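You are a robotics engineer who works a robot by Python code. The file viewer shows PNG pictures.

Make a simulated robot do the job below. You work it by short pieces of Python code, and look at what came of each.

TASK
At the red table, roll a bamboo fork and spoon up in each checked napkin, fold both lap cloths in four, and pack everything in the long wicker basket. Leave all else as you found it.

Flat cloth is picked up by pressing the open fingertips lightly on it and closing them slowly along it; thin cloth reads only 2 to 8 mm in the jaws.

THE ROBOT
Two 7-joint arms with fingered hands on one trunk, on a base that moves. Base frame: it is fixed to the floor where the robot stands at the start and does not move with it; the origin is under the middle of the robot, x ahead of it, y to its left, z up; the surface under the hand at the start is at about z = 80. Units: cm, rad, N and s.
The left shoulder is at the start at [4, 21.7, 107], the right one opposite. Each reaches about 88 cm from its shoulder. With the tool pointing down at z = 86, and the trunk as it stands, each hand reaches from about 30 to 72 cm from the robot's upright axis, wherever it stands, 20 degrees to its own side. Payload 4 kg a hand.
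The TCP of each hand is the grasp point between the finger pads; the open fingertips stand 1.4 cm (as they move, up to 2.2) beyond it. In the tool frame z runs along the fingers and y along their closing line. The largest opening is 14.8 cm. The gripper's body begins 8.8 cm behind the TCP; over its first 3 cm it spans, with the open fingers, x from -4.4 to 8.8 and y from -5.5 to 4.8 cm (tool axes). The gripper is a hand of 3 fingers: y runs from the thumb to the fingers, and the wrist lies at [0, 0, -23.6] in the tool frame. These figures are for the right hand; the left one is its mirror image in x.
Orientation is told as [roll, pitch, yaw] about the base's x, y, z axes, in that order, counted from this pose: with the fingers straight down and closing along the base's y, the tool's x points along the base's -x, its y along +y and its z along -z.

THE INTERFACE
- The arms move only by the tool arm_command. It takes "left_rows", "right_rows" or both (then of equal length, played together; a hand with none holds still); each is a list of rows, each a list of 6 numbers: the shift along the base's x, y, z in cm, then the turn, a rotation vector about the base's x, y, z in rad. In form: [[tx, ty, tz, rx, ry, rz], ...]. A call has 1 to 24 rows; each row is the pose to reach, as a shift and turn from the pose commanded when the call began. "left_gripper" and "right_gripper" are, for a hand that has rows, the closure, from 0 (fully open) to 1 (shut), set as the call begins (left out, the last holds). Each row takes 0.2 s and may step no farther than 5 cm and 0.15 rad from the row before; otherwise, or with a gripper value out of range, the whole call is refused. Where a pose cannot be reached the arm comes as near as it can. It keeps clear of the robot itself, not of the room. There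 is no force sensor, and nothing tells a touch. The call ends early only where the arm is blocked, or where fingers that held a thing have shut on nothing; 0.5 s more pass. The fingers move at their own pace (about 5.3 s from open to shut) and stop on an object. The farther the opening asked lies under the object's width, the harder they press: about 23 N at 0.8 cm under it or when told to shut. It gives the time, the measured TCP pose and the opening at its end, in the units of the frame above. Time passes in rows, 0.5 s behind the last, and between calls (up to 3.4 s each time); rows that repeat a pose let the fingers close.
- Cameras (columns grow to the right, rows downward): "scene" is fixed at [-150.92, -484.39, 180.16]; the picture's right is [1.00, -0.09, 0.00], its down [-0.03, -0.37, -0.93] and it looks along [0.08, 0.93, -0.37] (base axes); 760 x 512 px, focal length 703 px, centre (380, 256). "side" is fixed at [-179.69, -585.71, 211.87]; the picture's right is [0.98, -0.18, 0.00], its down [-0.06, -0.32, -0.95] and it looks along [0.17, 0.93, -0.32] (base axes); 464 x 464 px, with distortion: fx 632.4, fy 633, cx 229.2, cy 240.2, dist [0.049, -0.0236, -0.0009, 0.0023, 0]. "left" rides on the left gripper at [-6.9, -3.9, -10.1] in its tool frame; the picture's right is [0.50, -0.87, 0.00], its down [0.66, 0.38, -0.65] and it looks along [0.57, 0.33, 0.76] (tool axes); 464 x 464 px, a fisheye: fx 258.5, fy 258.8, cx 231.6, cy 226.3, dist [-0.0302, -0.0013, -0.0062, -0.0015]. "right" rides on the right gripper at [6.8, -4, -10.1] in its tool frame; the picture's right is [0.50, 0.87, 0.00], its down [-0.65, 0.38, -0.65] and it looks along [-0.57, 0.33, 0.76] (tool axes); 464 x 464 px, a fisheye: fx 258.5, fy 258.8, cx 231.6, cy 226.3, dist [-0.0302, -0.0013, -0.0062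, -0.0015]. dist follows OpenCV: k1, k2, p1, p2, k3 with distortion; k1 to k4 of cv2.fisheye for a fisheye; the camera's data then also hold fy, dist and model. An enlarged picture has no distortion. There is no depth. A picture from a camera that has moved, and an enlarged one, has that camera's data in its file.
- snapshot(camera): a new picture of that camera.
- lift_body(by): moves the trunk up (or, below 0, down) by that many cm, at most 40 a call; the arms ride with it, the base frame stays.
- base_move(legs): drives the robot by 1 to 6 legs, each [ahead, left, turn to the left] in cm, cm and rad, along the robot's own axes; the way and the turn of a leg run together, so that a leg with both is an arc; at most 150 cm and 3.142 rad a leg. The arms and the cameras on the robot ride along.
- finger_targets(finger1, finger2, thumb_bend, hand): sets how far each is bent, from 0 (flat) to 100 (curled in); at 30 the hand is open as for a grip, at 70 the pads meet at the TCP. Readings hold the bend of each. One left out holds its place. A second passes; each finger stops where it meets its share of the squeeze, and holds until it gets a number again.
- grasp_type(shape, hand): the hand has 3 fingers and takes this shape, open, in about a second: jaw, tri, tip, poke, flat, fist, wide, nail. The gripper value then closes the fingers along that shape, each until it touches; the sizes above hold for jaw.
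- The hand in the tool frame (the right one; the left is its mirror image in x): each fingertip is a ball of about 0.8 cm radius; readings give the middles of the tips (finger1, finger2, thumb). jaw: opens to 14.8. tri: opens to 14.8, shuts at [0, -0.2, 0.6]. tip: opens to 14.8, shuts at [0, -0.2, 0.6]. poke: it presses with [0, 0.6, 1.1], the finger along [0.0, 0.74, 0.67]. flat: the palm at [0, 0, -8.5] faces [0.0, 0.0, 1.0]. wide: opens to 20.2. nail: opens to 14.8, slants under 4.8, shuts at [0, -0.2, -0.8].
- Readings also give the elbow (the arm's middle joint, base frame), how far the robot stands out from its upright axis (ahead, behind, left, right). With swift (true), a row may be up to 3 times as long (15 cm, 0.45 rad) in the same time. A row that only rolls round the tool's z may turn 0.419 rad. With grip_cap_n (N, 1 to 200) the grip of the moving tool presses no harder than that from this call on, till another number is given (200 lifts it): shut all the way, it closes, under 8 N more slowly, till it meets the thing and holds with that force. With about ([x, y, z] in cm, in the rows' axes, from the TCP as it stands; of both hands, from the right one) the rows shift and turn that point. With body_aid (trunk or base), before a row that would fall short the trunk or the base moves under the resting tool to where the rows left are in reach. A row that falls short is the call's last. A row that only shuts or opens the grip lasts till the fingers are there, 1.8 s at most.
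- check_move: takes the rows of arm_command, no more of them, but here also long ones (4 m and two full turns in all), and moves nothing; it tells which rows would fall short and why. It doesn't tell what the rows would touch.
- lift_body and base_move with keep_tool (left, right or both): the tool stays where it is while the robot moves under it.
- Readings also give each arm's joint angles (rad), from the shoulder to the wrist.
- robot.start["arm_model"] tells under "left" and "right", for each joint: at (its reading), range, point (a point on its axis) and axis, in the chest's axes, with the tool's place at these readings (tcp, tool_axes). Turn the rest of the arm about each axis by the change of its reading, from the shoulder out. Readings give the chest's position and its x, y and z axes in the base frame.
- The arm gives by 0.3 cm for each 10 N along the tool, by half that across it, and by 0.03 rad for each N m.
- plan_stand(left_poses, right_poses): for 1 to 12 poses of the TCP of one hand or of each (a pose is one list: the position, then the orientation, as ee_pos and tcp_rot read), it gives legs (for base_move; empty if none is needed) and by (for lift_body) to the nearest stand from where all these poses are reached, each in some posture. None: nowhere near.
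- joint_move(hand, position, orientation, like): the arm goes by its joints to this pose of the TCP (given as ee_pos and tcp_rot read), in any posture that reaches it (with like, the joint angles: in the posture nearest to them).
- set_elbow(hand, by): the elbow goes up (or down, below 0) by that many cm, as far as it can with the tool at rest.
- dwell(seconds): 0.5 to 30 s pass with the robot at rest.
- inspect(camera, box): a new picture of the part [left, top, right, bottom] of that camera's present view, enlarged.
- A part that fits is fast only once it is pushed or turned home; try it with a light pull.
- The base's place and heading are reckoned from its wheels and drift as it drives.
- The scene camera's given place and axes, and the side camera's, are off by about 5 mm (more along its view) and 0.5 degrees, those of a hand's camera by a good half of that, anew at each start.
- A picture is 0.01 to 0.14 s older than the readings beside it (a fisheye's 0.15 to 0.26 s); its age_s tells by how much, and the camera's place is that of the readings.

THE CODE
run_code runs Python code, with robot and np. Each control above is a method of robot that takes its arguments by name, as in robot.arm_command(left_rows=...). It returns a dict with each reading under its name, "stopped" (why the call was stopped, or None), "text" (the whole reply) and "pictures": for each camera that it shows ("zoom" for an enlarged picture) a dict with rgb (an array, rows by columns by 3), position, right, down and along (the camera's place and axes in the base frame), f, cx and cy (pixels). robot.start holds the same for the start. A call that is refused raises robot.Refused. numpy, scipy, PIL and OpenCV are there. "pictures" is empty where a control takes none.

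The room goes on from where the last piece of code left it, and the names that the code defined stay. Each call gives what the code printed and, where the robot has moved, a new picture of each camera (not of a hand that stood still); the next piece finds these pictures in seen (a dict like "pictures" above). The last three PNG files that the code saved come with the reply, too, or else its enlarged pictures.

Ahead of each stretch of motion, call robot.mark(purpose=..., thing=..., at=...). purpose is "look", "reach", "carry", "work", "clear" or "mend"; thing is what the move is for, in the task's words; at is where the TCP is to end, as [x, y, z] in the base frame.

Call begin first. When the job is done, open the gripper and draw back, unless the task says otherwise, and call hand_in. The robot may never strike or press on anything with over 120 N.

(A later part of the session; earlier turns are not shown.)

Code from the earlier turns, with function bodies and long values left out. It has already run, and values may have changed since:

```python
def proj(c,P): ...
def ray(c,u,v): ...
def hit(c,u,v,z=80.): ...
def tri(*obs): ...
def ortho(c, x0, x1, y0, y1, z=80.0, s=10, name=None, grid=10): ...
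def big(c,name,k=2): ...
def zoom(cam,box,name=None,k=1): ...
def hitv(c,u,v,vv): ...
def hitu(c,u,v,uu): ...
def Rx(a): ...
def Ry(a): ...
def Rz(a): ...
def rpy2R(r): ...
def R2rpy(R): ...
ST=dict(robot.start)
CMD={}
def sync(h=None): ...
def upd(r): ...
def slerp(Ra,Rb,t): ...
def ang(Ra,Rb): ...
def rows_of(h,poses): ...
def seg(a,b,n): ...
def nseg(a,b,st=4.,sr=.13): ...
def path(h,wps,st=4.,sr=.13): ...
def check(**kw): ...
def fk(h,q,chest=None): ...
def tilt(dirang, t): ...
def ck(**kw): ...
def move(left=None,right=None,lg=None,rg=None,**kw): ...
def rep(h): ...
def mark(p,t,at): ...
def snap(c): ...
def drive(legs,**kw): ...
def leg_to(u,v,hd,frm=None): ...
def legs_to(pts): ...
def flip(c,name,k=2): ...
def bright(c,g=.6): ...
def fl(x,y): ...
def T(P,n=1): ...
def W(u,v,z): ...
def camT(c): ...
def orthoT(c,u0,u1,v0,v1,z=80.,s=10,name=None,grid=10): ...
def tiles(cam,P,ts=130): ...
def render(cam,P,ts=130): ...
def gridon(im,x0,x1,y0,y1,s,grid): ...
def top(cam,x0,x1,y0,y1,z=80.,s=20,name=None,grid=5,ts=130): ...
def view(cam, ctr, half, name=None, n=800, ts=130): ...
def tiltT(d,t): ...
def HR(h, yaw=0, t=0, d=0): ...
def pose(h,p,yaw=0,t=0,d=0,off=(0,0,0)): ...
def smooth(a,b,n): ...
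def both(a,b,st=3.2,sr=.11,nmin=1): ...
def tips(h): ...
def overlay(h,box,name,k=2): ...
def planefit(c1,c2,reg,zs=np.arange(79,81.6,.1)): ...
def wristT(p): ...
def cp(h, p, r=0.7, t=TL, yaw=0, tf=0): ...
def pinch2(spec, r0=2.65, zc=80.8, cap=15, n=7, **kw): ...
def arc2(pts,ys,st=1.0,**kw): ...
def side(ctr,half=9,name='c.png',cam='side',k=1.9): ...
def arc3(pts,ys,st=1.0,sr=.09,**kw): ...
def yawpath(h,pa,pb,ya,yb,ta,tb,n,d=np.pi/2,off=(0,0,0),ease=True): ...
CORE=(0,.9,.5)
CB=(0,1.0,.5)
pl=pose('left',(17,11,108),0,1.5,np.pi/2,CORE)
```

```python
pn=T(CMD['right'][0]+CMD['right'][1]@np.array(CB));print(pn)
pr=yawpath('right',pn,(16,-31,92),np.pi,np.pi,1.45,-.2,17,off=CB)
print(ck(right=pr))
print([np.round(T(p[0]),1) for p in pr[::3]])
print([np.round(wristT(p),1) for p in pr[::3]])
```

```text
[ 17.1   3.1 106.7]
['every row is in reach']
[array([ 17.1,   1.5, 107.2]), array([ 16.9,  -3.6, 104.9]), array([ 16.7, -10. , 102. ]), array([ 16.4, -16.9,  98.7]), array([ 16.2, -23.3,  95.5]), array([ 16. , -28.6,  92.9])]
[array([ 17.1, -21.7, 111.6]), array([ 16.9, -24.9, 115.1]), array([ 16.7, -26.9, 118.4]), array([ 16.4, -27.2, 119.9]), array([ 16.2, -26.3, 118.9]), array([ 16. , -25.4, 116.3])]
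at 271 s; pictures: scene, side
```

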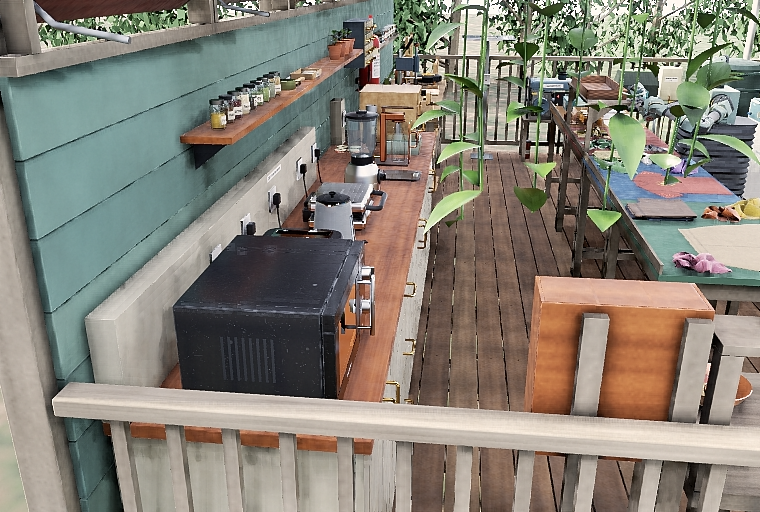

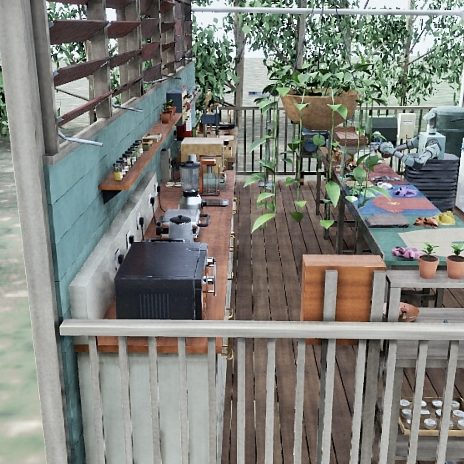

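```python
mark('carry','fork and spoon rolled in the checked napkin',W(16,-38,82.5))
move(right=pr)
print(np.round(tips('right'),2))
side((16,-31,90),12,'a.png')
v=view('right',(16,-31,91),12,'b.png')
v=view('left',(16,-31,90),16,'c.png')
```

```text
right tcp [ 15.9 -29.9  92.3] err [ 0.07 -0.01  0.02] 0.006 w 2.4 elbow [ -0.8 -47.7 114.1] q [1.834, 0.731, -1.674, 1.799, -2.244, 2.208, -1.325]
[[ 18.93 -32.23  92.12]
 [ 13.07 -31.96  92.08]
 [ 15.89 -29.77  91.91]]
at 276 s; pictures: scene, right, side, a.png, b.png, c.png
```

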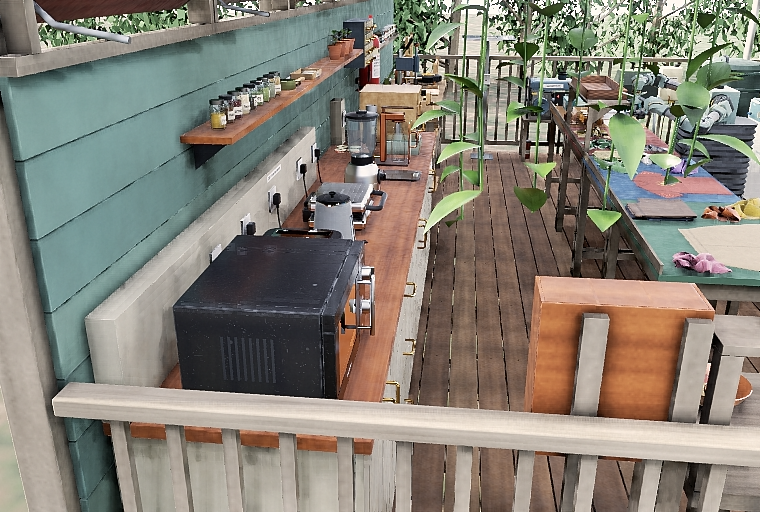

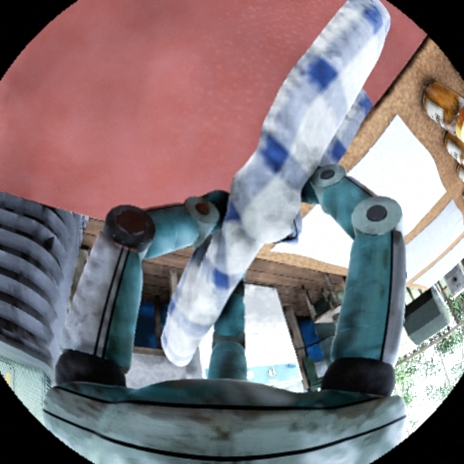

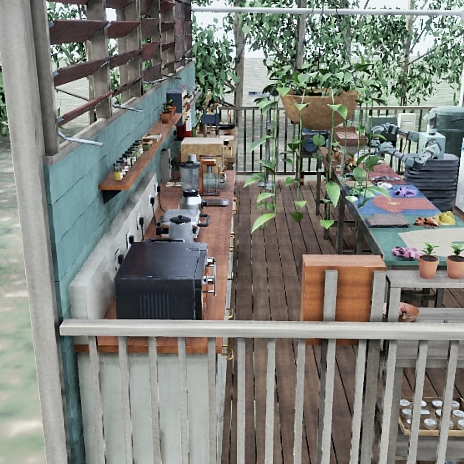

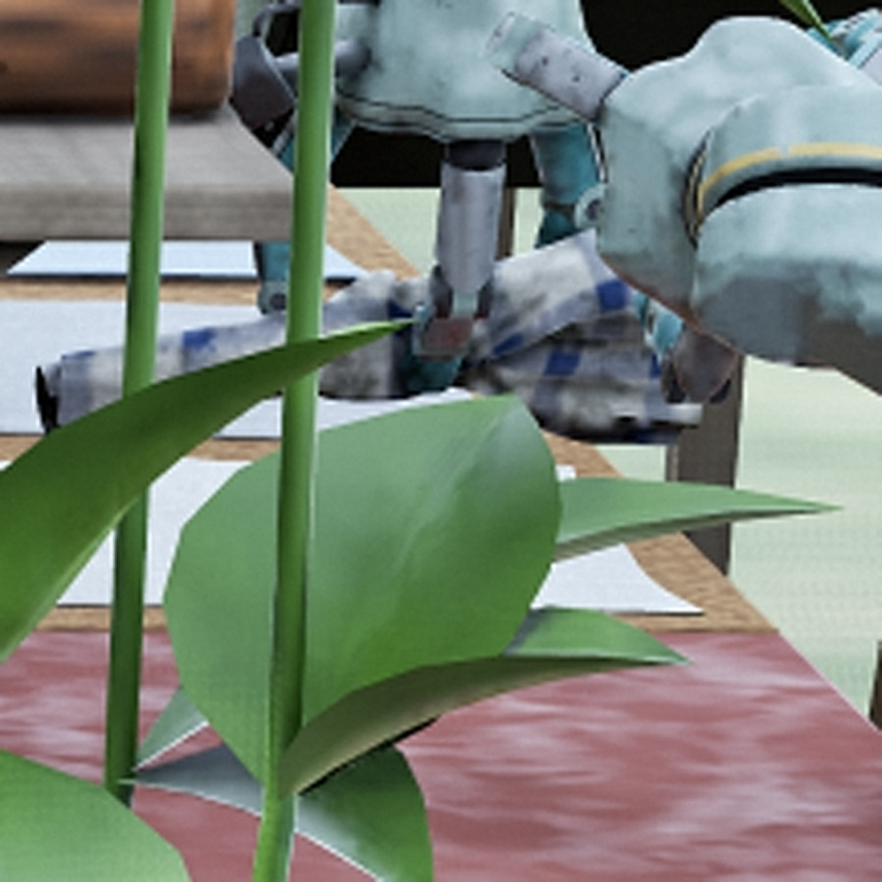

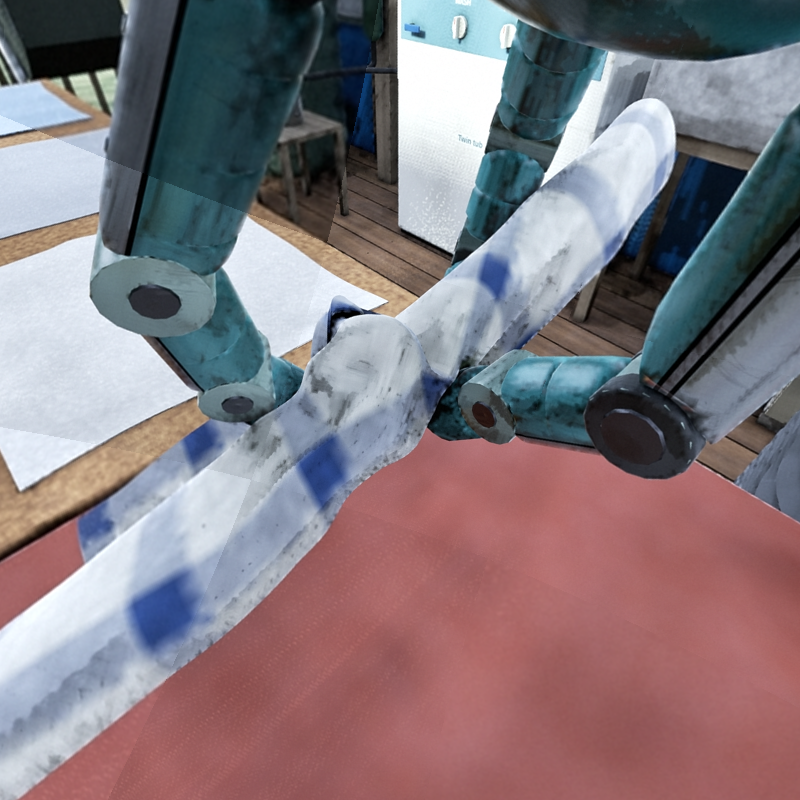

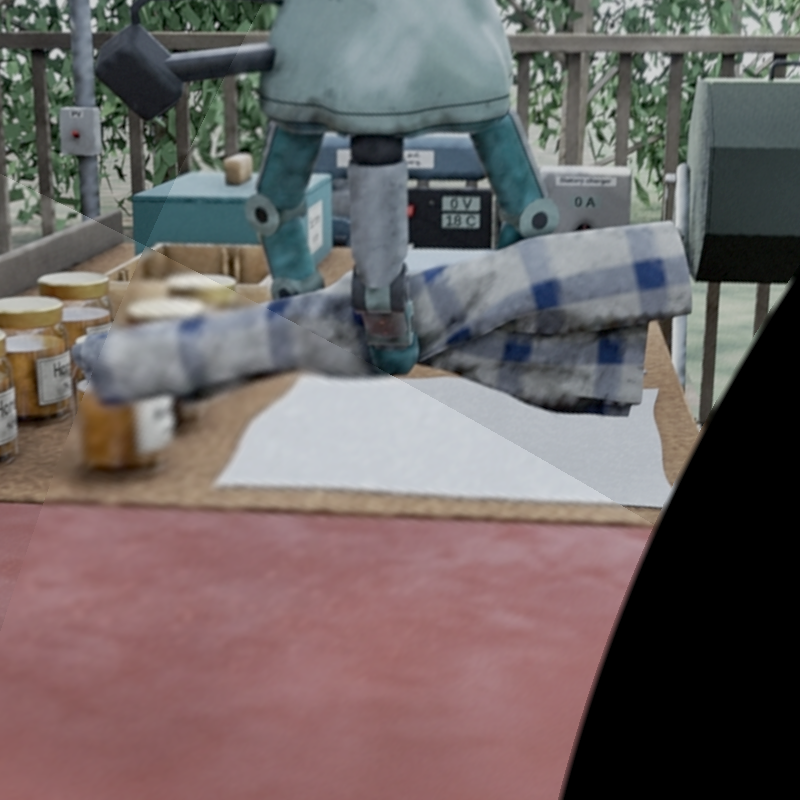

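```python
pr=yawpath('right',(16,-31,92),(16,-32.5,84.5),np.pi,np.pi,-.2,-.45,5,off=CB,ease=False)+yawpath('right',(16,-32.5,84.5),(16,-38,82.0),np.pi,np.pi,-.45,-.55,6,off=CB,ease=False)
print(ck(right=pr))
move(right=pr)
print(np.round(tips('right'),2))
side((16,-38,84),12,'a.png')
v=view('right',(16,-38,82),12,'b.png')
v=view('left',(16,-38,83),16,'c.png')
```

```text
['every row is in reach']
right tcp [ 15.9 -36.9  81.9] err [ 0.06 -0.04 -0.02] 0.005 w 2.4 elbow [  0.7 -46.6 110.4] q [1.726, 0.686, -1.96, 1.824, -2.538, 2.182, -1.236]
[[ 18.94 -39.08  82.5 ]
 [ 13.08 -38.85  82.37]
 [ 15.89 -36.83  81.53]]
at 279 s; pictures: scene, right, side, a.png, b.png, c.png
```

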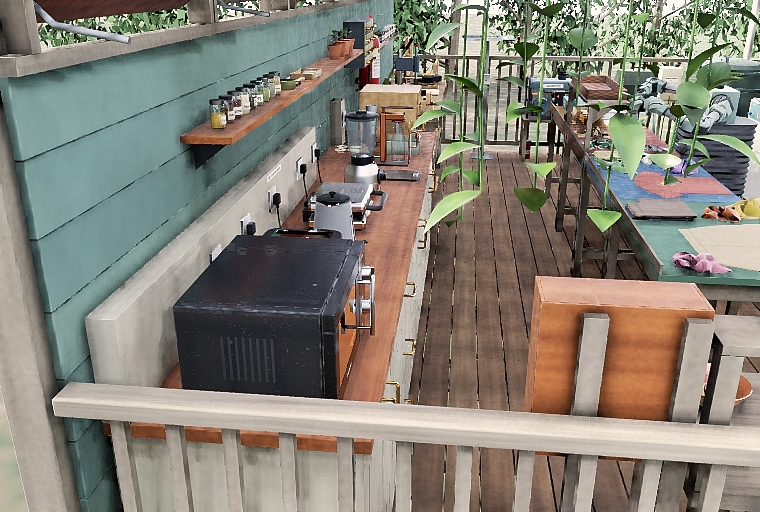

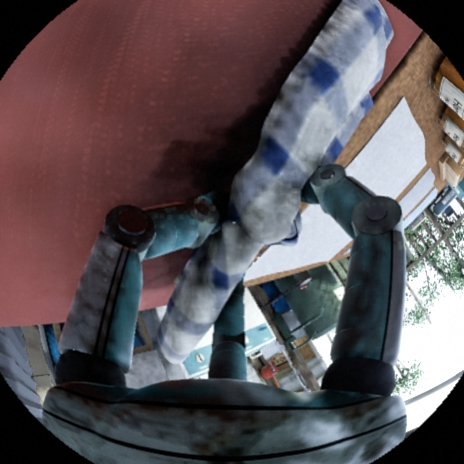

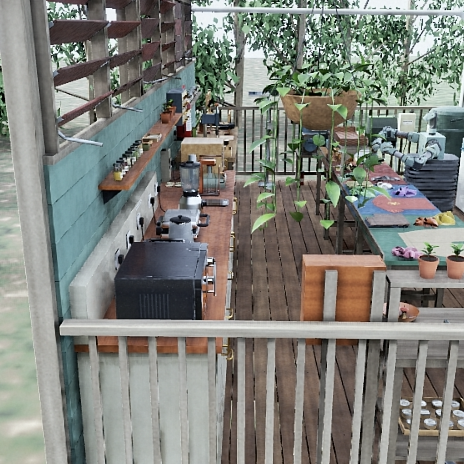

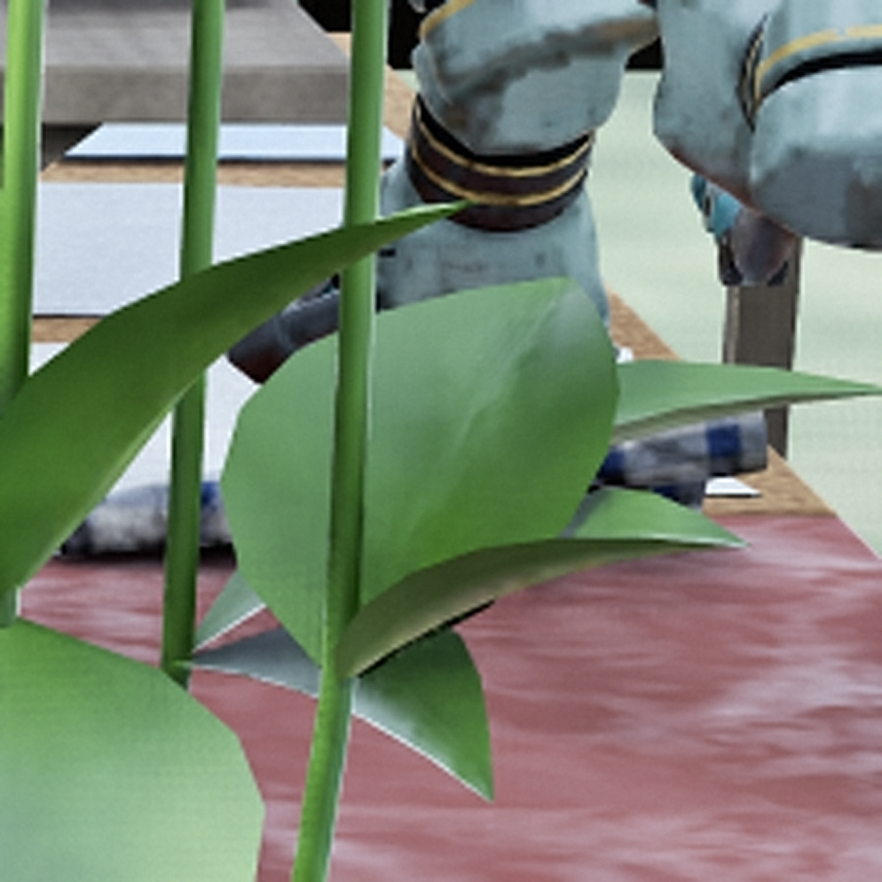

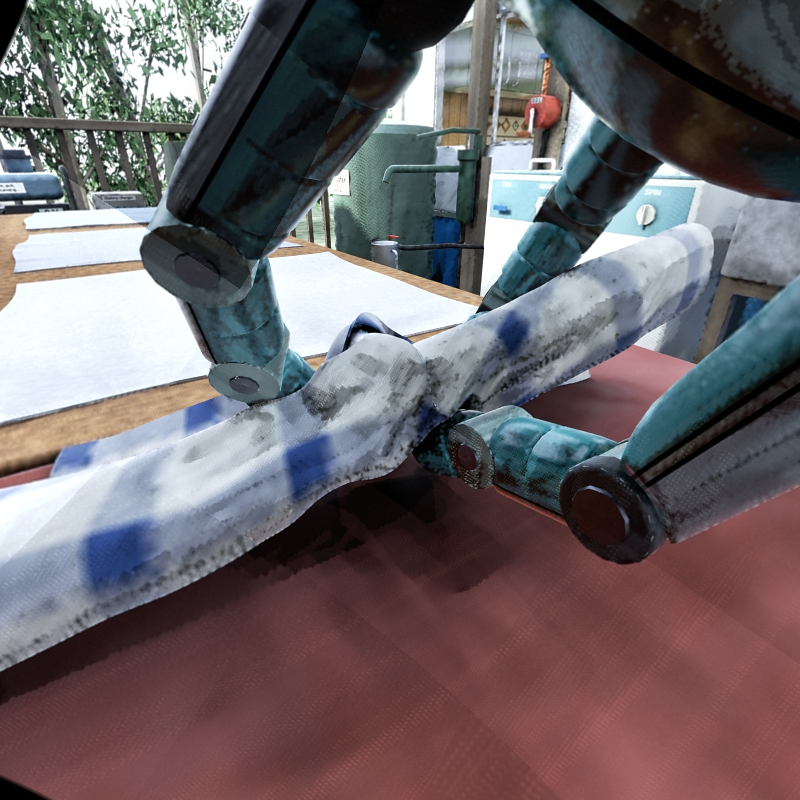

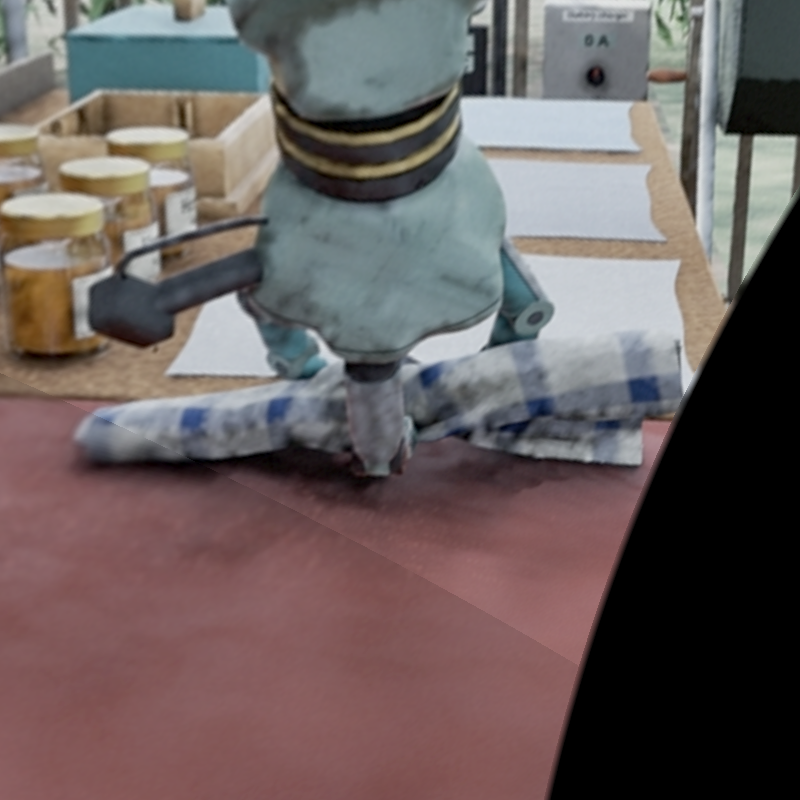

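```python
mark('clear','fork and spoon rolled in the checked napkin',W(16,-36,88))
pr=yawpath('right',(16,-38,82),(16,-37.4,83.3),np.pi,np.pi,-.55,-.42,10,off=CB,ease=False)
move(right=pr,rg=.55)
print(np.round(tips('right'),2))
v=view('right',(16,-38,82),12,'b.png')
v=view('left',(16,-38,83),16,'c.png')
```

```text
right tcp [ 16.1 -36.1  83.6] err [-0.09 -0.14  0.2 ] 0.006 w 7.42 elbow [ -0.7 -48.4 110.7] q [1.733, 0.754, -1.866, 1.831, -2.449, 2.133, -1.271]
[[ 19.51 -38.24  83.81]
 [ 12.41 -38.31  83.85]
 [ 16.03 -31.93  81.03]]
at 281 s; pictures: scene, right, side, b.png, c.png
```

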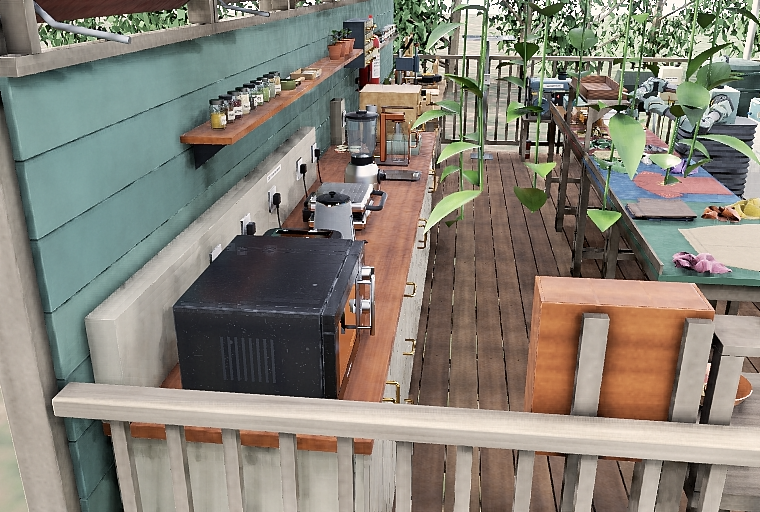

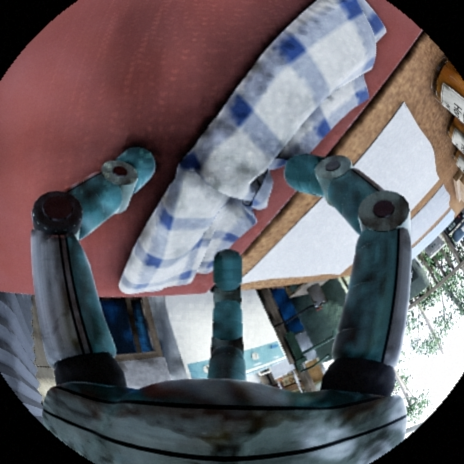

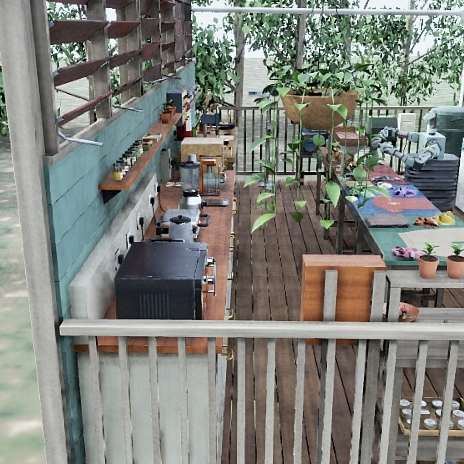

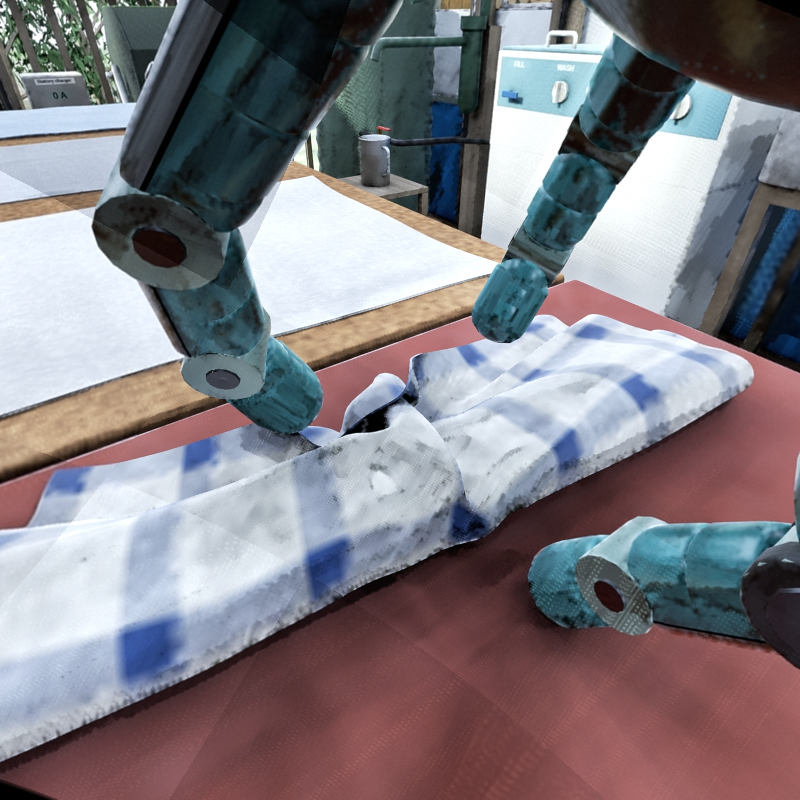

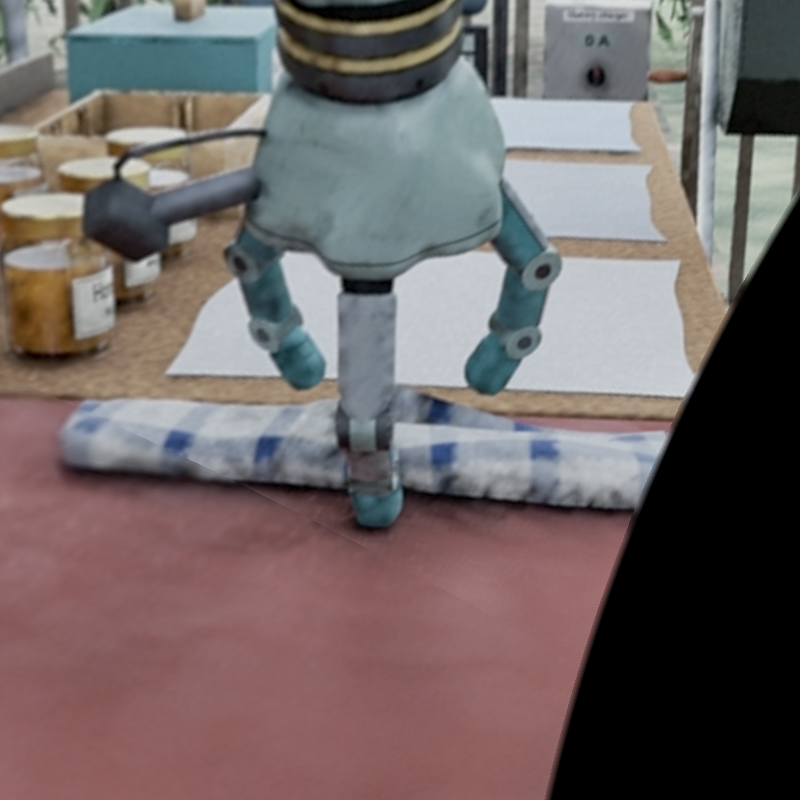

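```python
pl=yawpath('left',T(CMD['left'][0]),(21,3,99),0,.35,1.5,.6,9)
a=CMD['right'];b=pose('right',(16.5,-35.5,87),np.pi,-.3,np.pi/2);c_=pose('right',(21,-30,92),np.pi,.35,np.pi/2)
pr=seg(a,b,3)+seg(b,c_,6)
print(ck(left=pl,right=pr))
mark('reach','yellow lap cloth',W(34,-6,81))
move(left=pl,right=pr,lg=.6,rg=.6)
VA=view('left',(43,-15,82),20,'a.png',n=1000)
top('left',26,60,-36,4,81,26,'b.png')
top('right',0,36,-46,-24,81,24,'c.png')
```

```text
['every row is in reach']
left tcp [21.   3.1 99. ] err [-0.05 -0.09  0.  ] 0.004 w 5.97 elbow [  3.7  37.1 110.3] q [1.655, 0.639, -1.326, 1.592, -1.656, 1.611, 1.745]
right tcp [ 21.  -29.9  92. ] err [-0.05 -0.08  0.02] 0.003 w 5.94 elbow [ -3.1 -51.2 108.4] q [1.606, 0.859, -1.388, 1.497, -1.897, 1.911, -1.541]
at 284 s; pictures: scene, right, left, side, a.png, b.png, c.png
```

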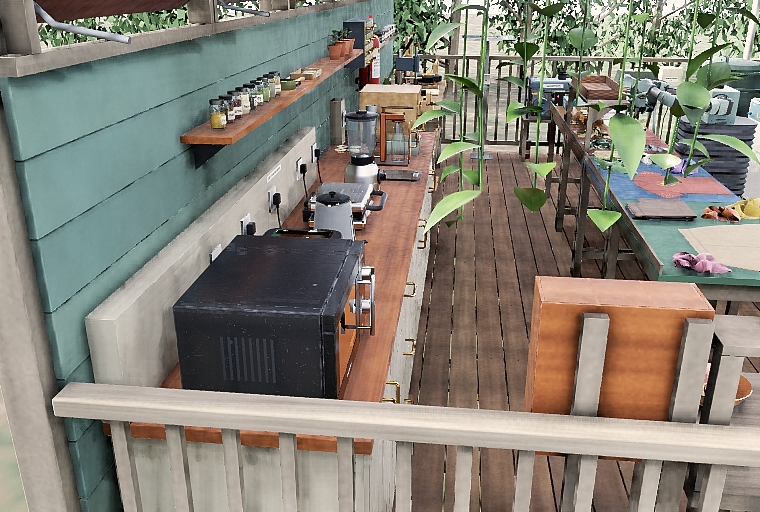

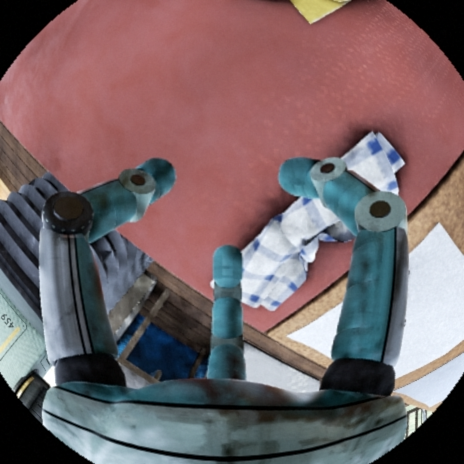

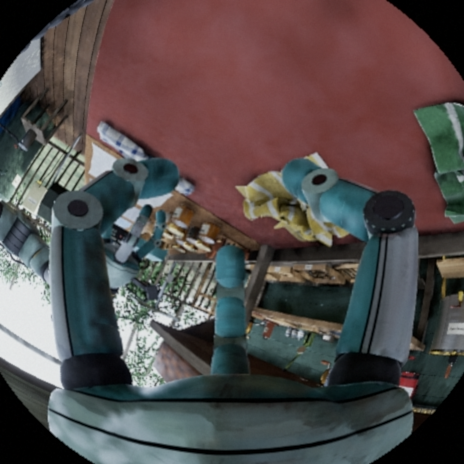

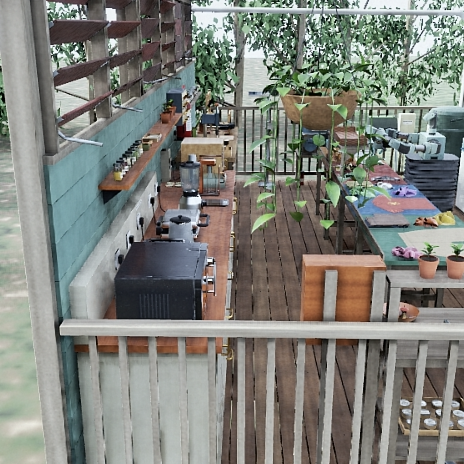

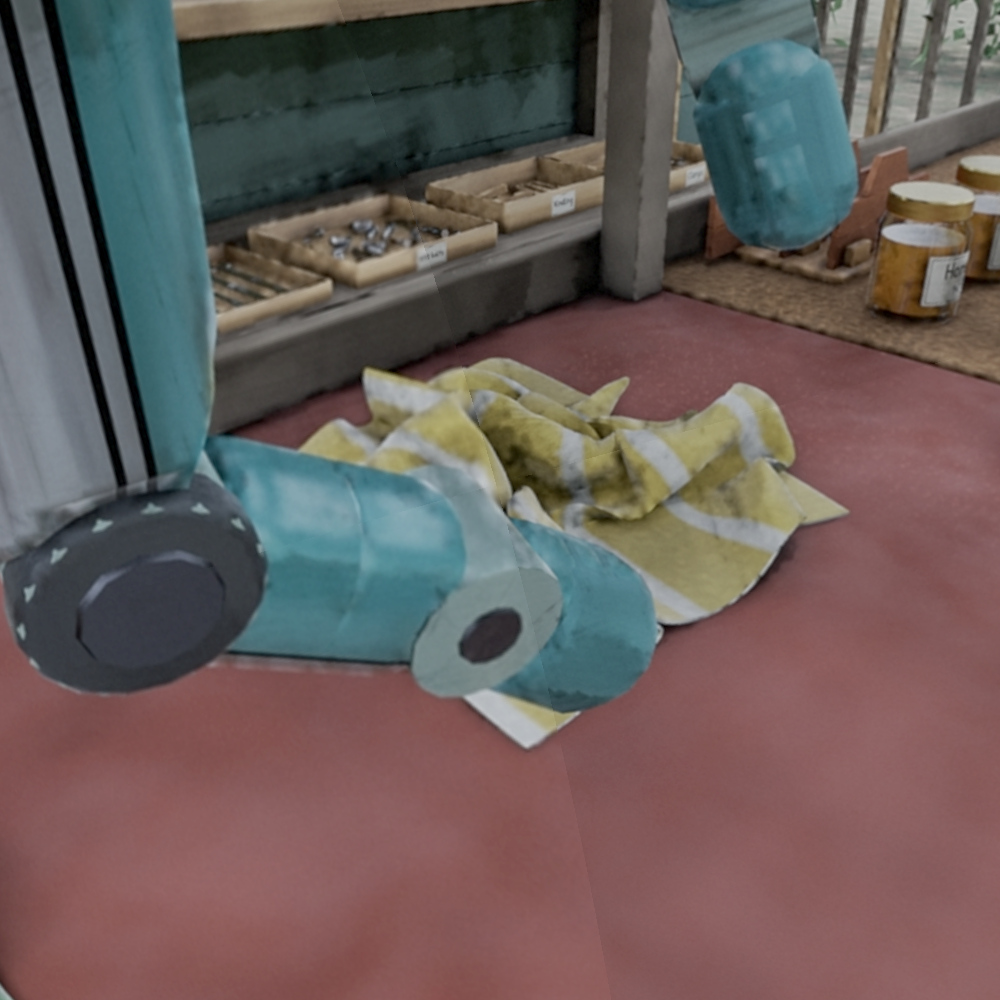

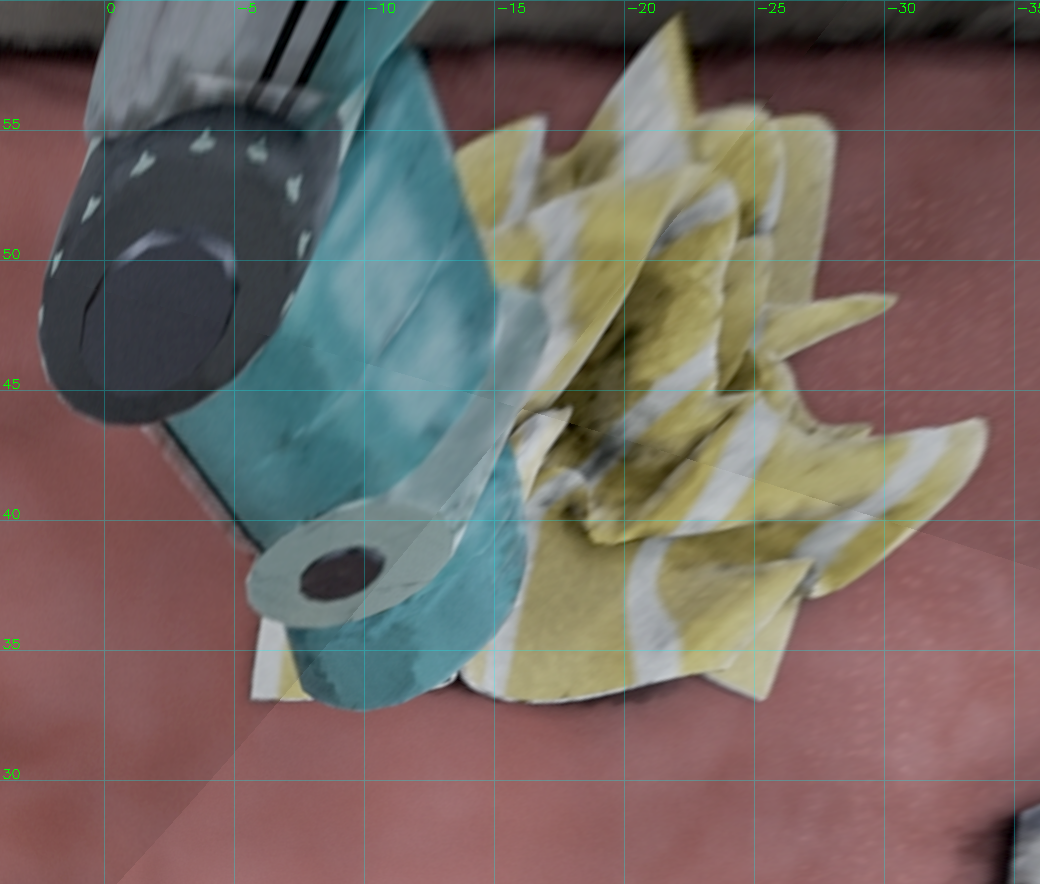

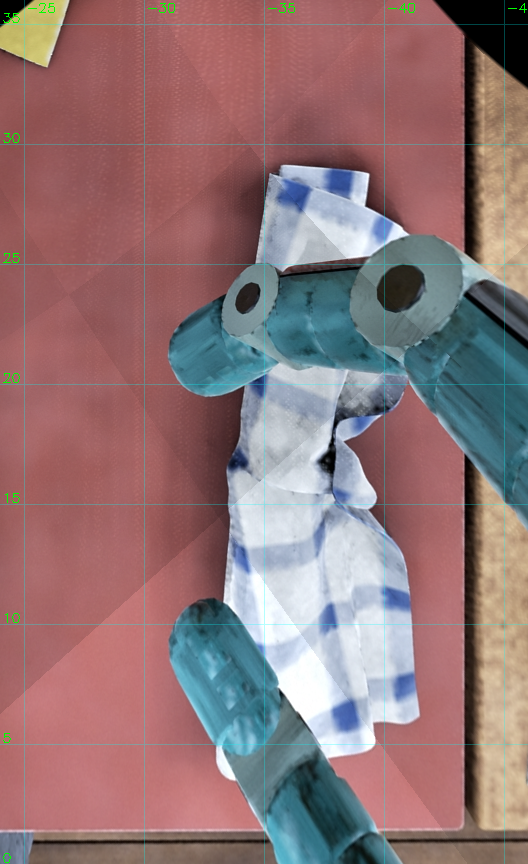

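```python
TY=.7
a=cp('left',(35.5,-7.6,85.0),2.5,t=TY)
pa=T(CMD['left'][0]);pb=T(a[0])
pl=[]
n=24
for i in range(1,n+1):
    s=i/n; s=.8*s+.2*(3*s*s-2*s**3)
    p=pa+(pb-pa)*np.array([s**1.8,s,1-(1-s)**1.5])
    pl.append(pose('left',p,.35+(np.pi-.35)*s,.6+(TY-.6)*s,np.pi/2))
print(ck(left=pl))
for p in pl[2::3]:
    print(np.round(T(p[0]),1),np.round(wristT(p),1),np.round(T(p[0]+p[1]@np.array([-8.5,-4,-10.5])),1))
```

```text
['every row is in reach']
[21.3  1.8 97. ] [ 21.3  15.3 116.3] [ 16.9  14.6 100.8]
[22.   0.4 94.9] [ 22.   14.2 114. ] [20.8 14.1 98. ]
[23.3 -1.1 92.8] [ 23.3  13.  111.7] [25.5 12.5 95.8]
[25.2 -2.6 90.8] [ 25.2  11.7 109.6] [30.6  9.9 94.5]
[27.4 -4.1 89.1] [ 27.4  10.4 107.7] [35.3  6.4 94.2]
[30.  -5.6 87.7] [ 30.    9.2 106.1] [39.2  2.5 94.7]
[32.8 -7.  86.8] [ 32.8   8.  105. ] [42.1 -1.3 95.7]
[35.5 -8.2 86.3] [ 35.5   7.  104.4] [44.  -4.5 96.9]
at 284 s; pictures: scene, side
```

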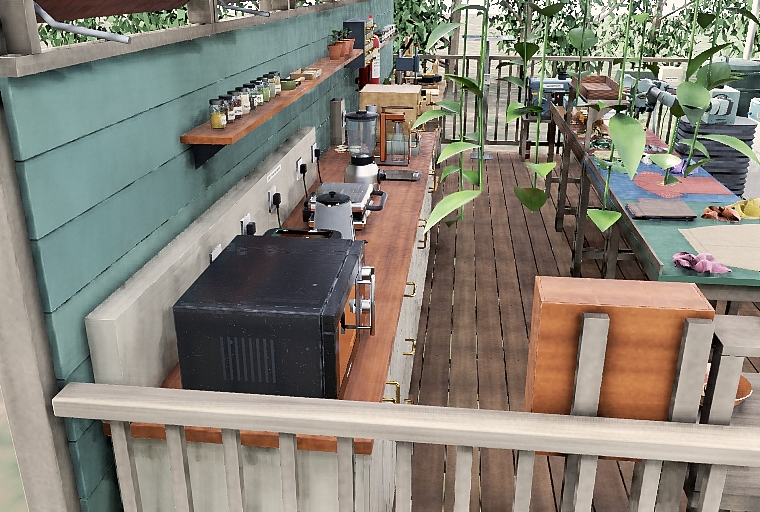

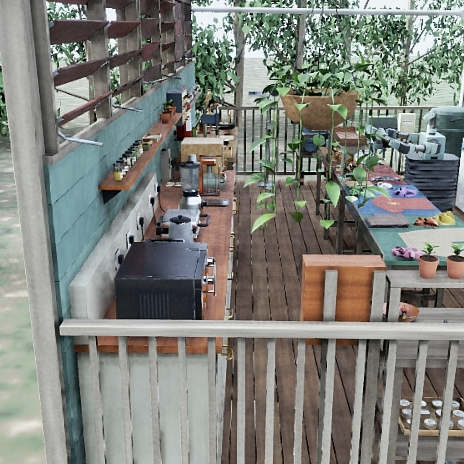

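```python
TY=.8
a=cp('left',(28.5,-7.6,82.6),2.5,t=TY)
pb=T(a[0])
pl=[]
for i in range(1,n+1):
    s=i/n; s=.8*s+.2*(3*s*s-2*s**3)
    p=pa+(pb-pa)*np.array([s**1.8,s,1-(1-s)**1.3])
    pl.append(pose('left',p,.35+(np.pi-.35)*s,.6+(TY-.6)*s,np.pi/2))
print(ck(left=pl))
for p in pl[2::3]:
    print(np.round(T(p[0]),1),np.round(wristT(p),1),np.round(T(p[0]+p[1]@np.array([-8.5,-4,-10.5])),1))
move(left=pl,lg=.77)
print(np.round(tips('left'),2))
side((28,5,98),16,'a.png')
top('left',24,44,-22,2,80.3,36,'b.png',grid=2)
view('right',(28,3,97),22,'c.png')
```

```text
['every row is in reach']
[21.1  1.8 96.9] [ 21.1  15.6 116.1] [ 16.8  14.7 100.6]
[21.5  0.5 94.6] [ 21.5  14.7 113.5] [20.3 14.2 97.4]
[22.2 -1.  92.3] [ 22.2  13.7 110.8] [24.4 12.7 94.8]
[23.2 -2.5 90. ] [ 23.2  12.7 108.1] [28.6 10.1 93.1]
[24.3 -4.  87.9] [ 24.3  11.7 105.6] [32.2  6.8 92.4]
[25.7 -5.5 86.2] [ 25.7  10.7 103.4] [34.9  3.1 92.5]
[27.1 -6.8 84.7] [ 27.1   9.8 101.5] [36.4 -0.3 93.1]
[28.5 -8.  83.9] [ 28.5   8.9 100.3] [37.  -3.3 94.1]
left tcp [28.5 -8.  83.8] err [ 0.02 -0.04 -0.07] 0.005 w 3.32 elbow [ 7.2 27.2 99.7] q [1.346, 0.347, -1.344, 1.175, -1.578, 1.255, -1.244]
[[ 30.69  -7.58  82.56]
 [ 26.37  -7.53  82.56]
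 [ 28.49 -10.08  85.12]]
at 289 s; pictures: scene, left, side, a.png, b.png, c.png
```

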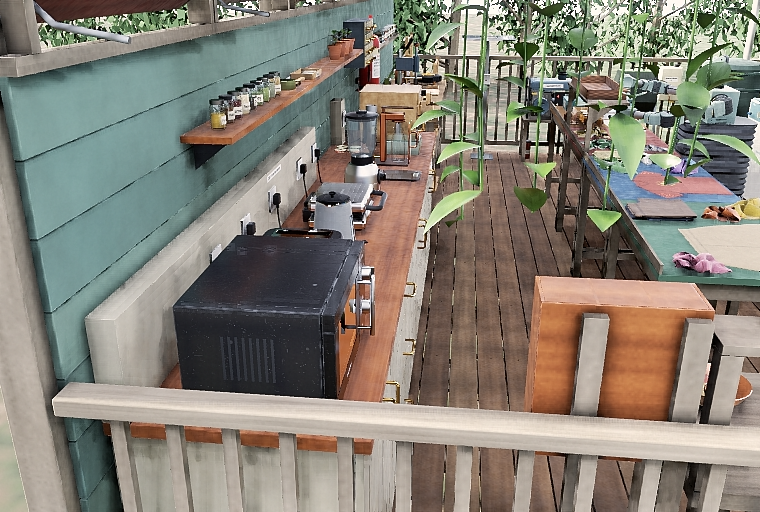

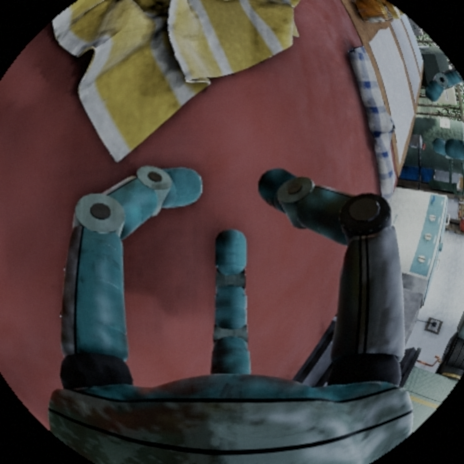

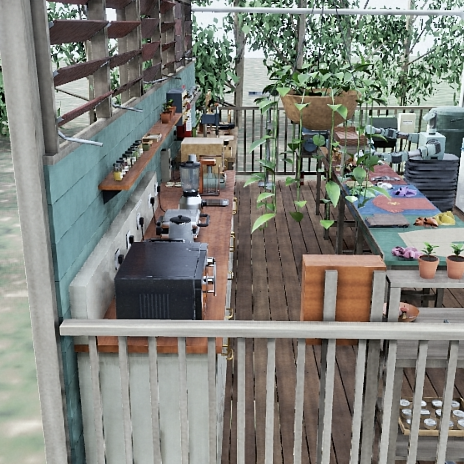

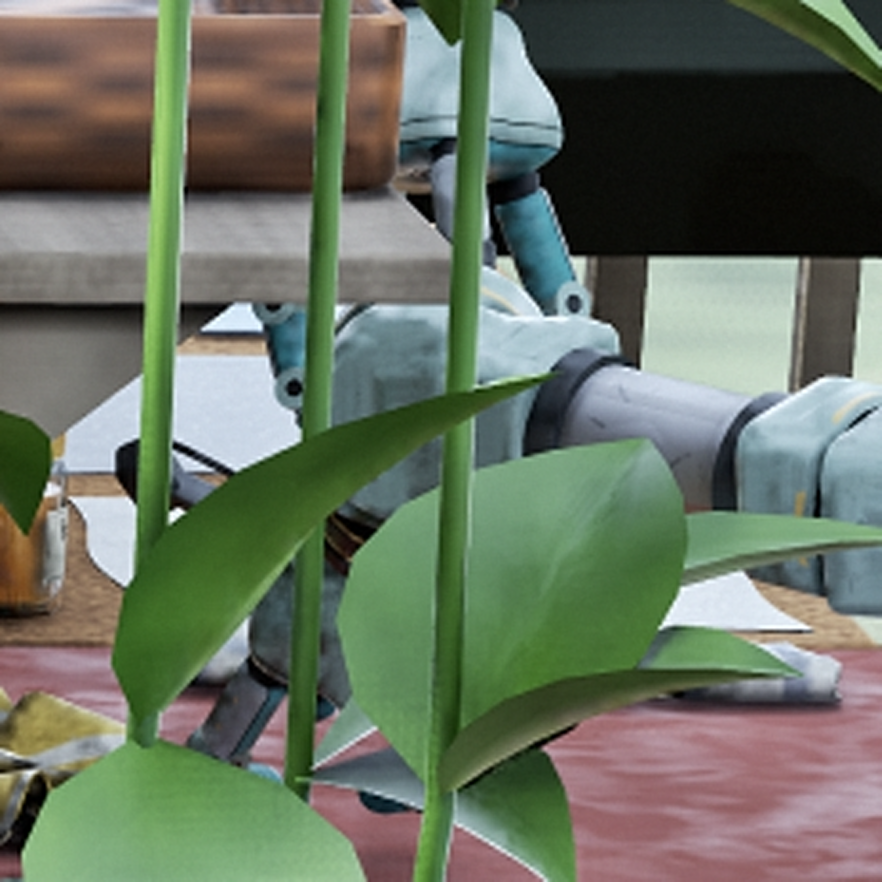

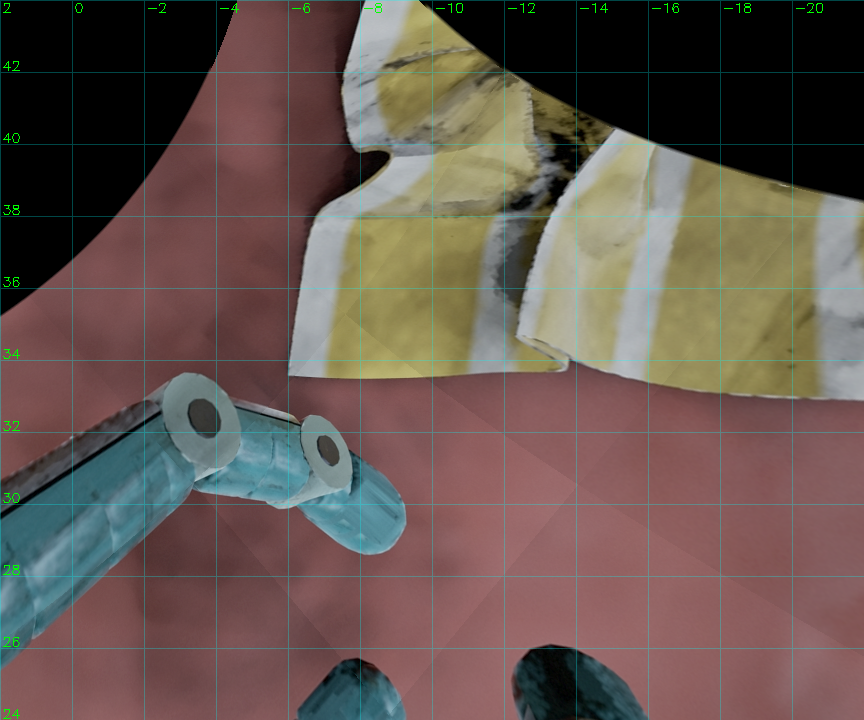

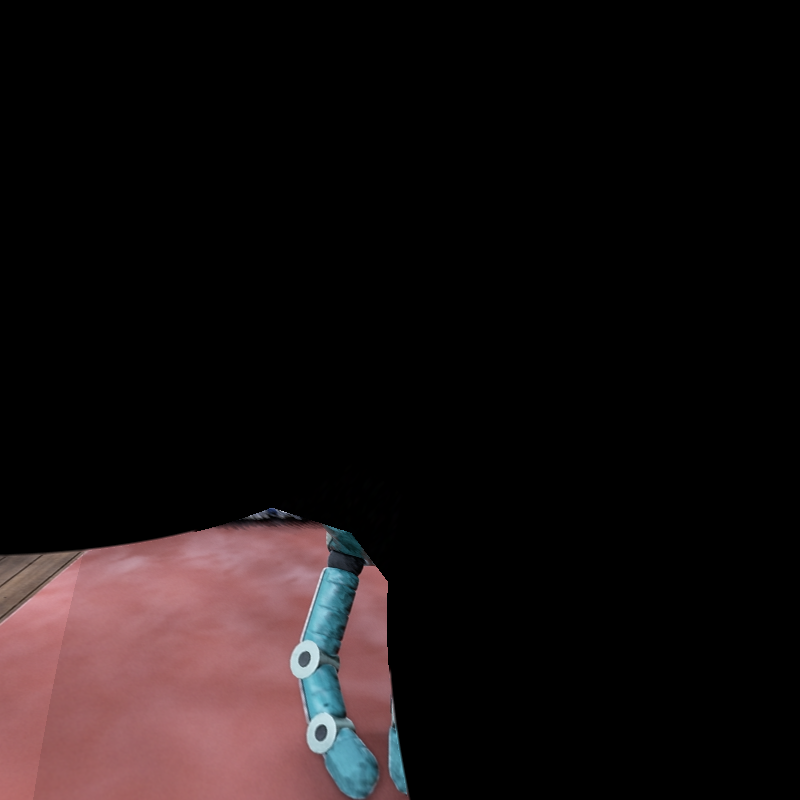

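```python
a=cp('left',(35.2,-8.0,82.2),2.5,t=TY)
move(left=seg(CMD['left'],a,3))
mark('work','yellow lap cloth',W(36,-8,81))
pinch2({'left':(36.0,-8.0,0)},r0=2.5,zc=80.8,cap=13,t=TY)
top('left',28,44,-22,0,80.3,36,'b.png',grid=2)
view('left',(36,-8,81),7,'c.png')
```

```text
left tcp [35.2 -8.3 83.4] err [-0.06 -0.1  -0.07] 0.006 w 3.32 elbow [  8.7  17.6 101.9] q [1.414, 0.084, -1.354, 0.51, -1.491, 1.47, -1.709]
left tcp [35.9 -8.3 82.2] err [ 0.04 -0.2   0.1 ] 0.002 w 3.32 elbow [  8.5  14.2 102. ] q [1.426, -0.01, -1.398, 0.274, -1.435, 1.532, -1.873]
left [[ 38.12  -7.92  81.02]
 [ 33.83  -7.72  81.  ]
 [ 35.93 -10.37  83.5 ]]
left tcp [35.9 -7.7 81.7] err [ 0.03 -0.1   0.26] 0.001 w 0.0 elbow [  8.5  14.3 101.8] q [1.419, -0.007, -1.424, 0.262, -1.4, 1.531, -1.895]
left [[36.74 -8.21 80.96]
 [35.29 -8.17 81.05]
 [35.96 -8.61 81.45]]
at 295 s; pictures: scene, left, side, b.png, c.png
```

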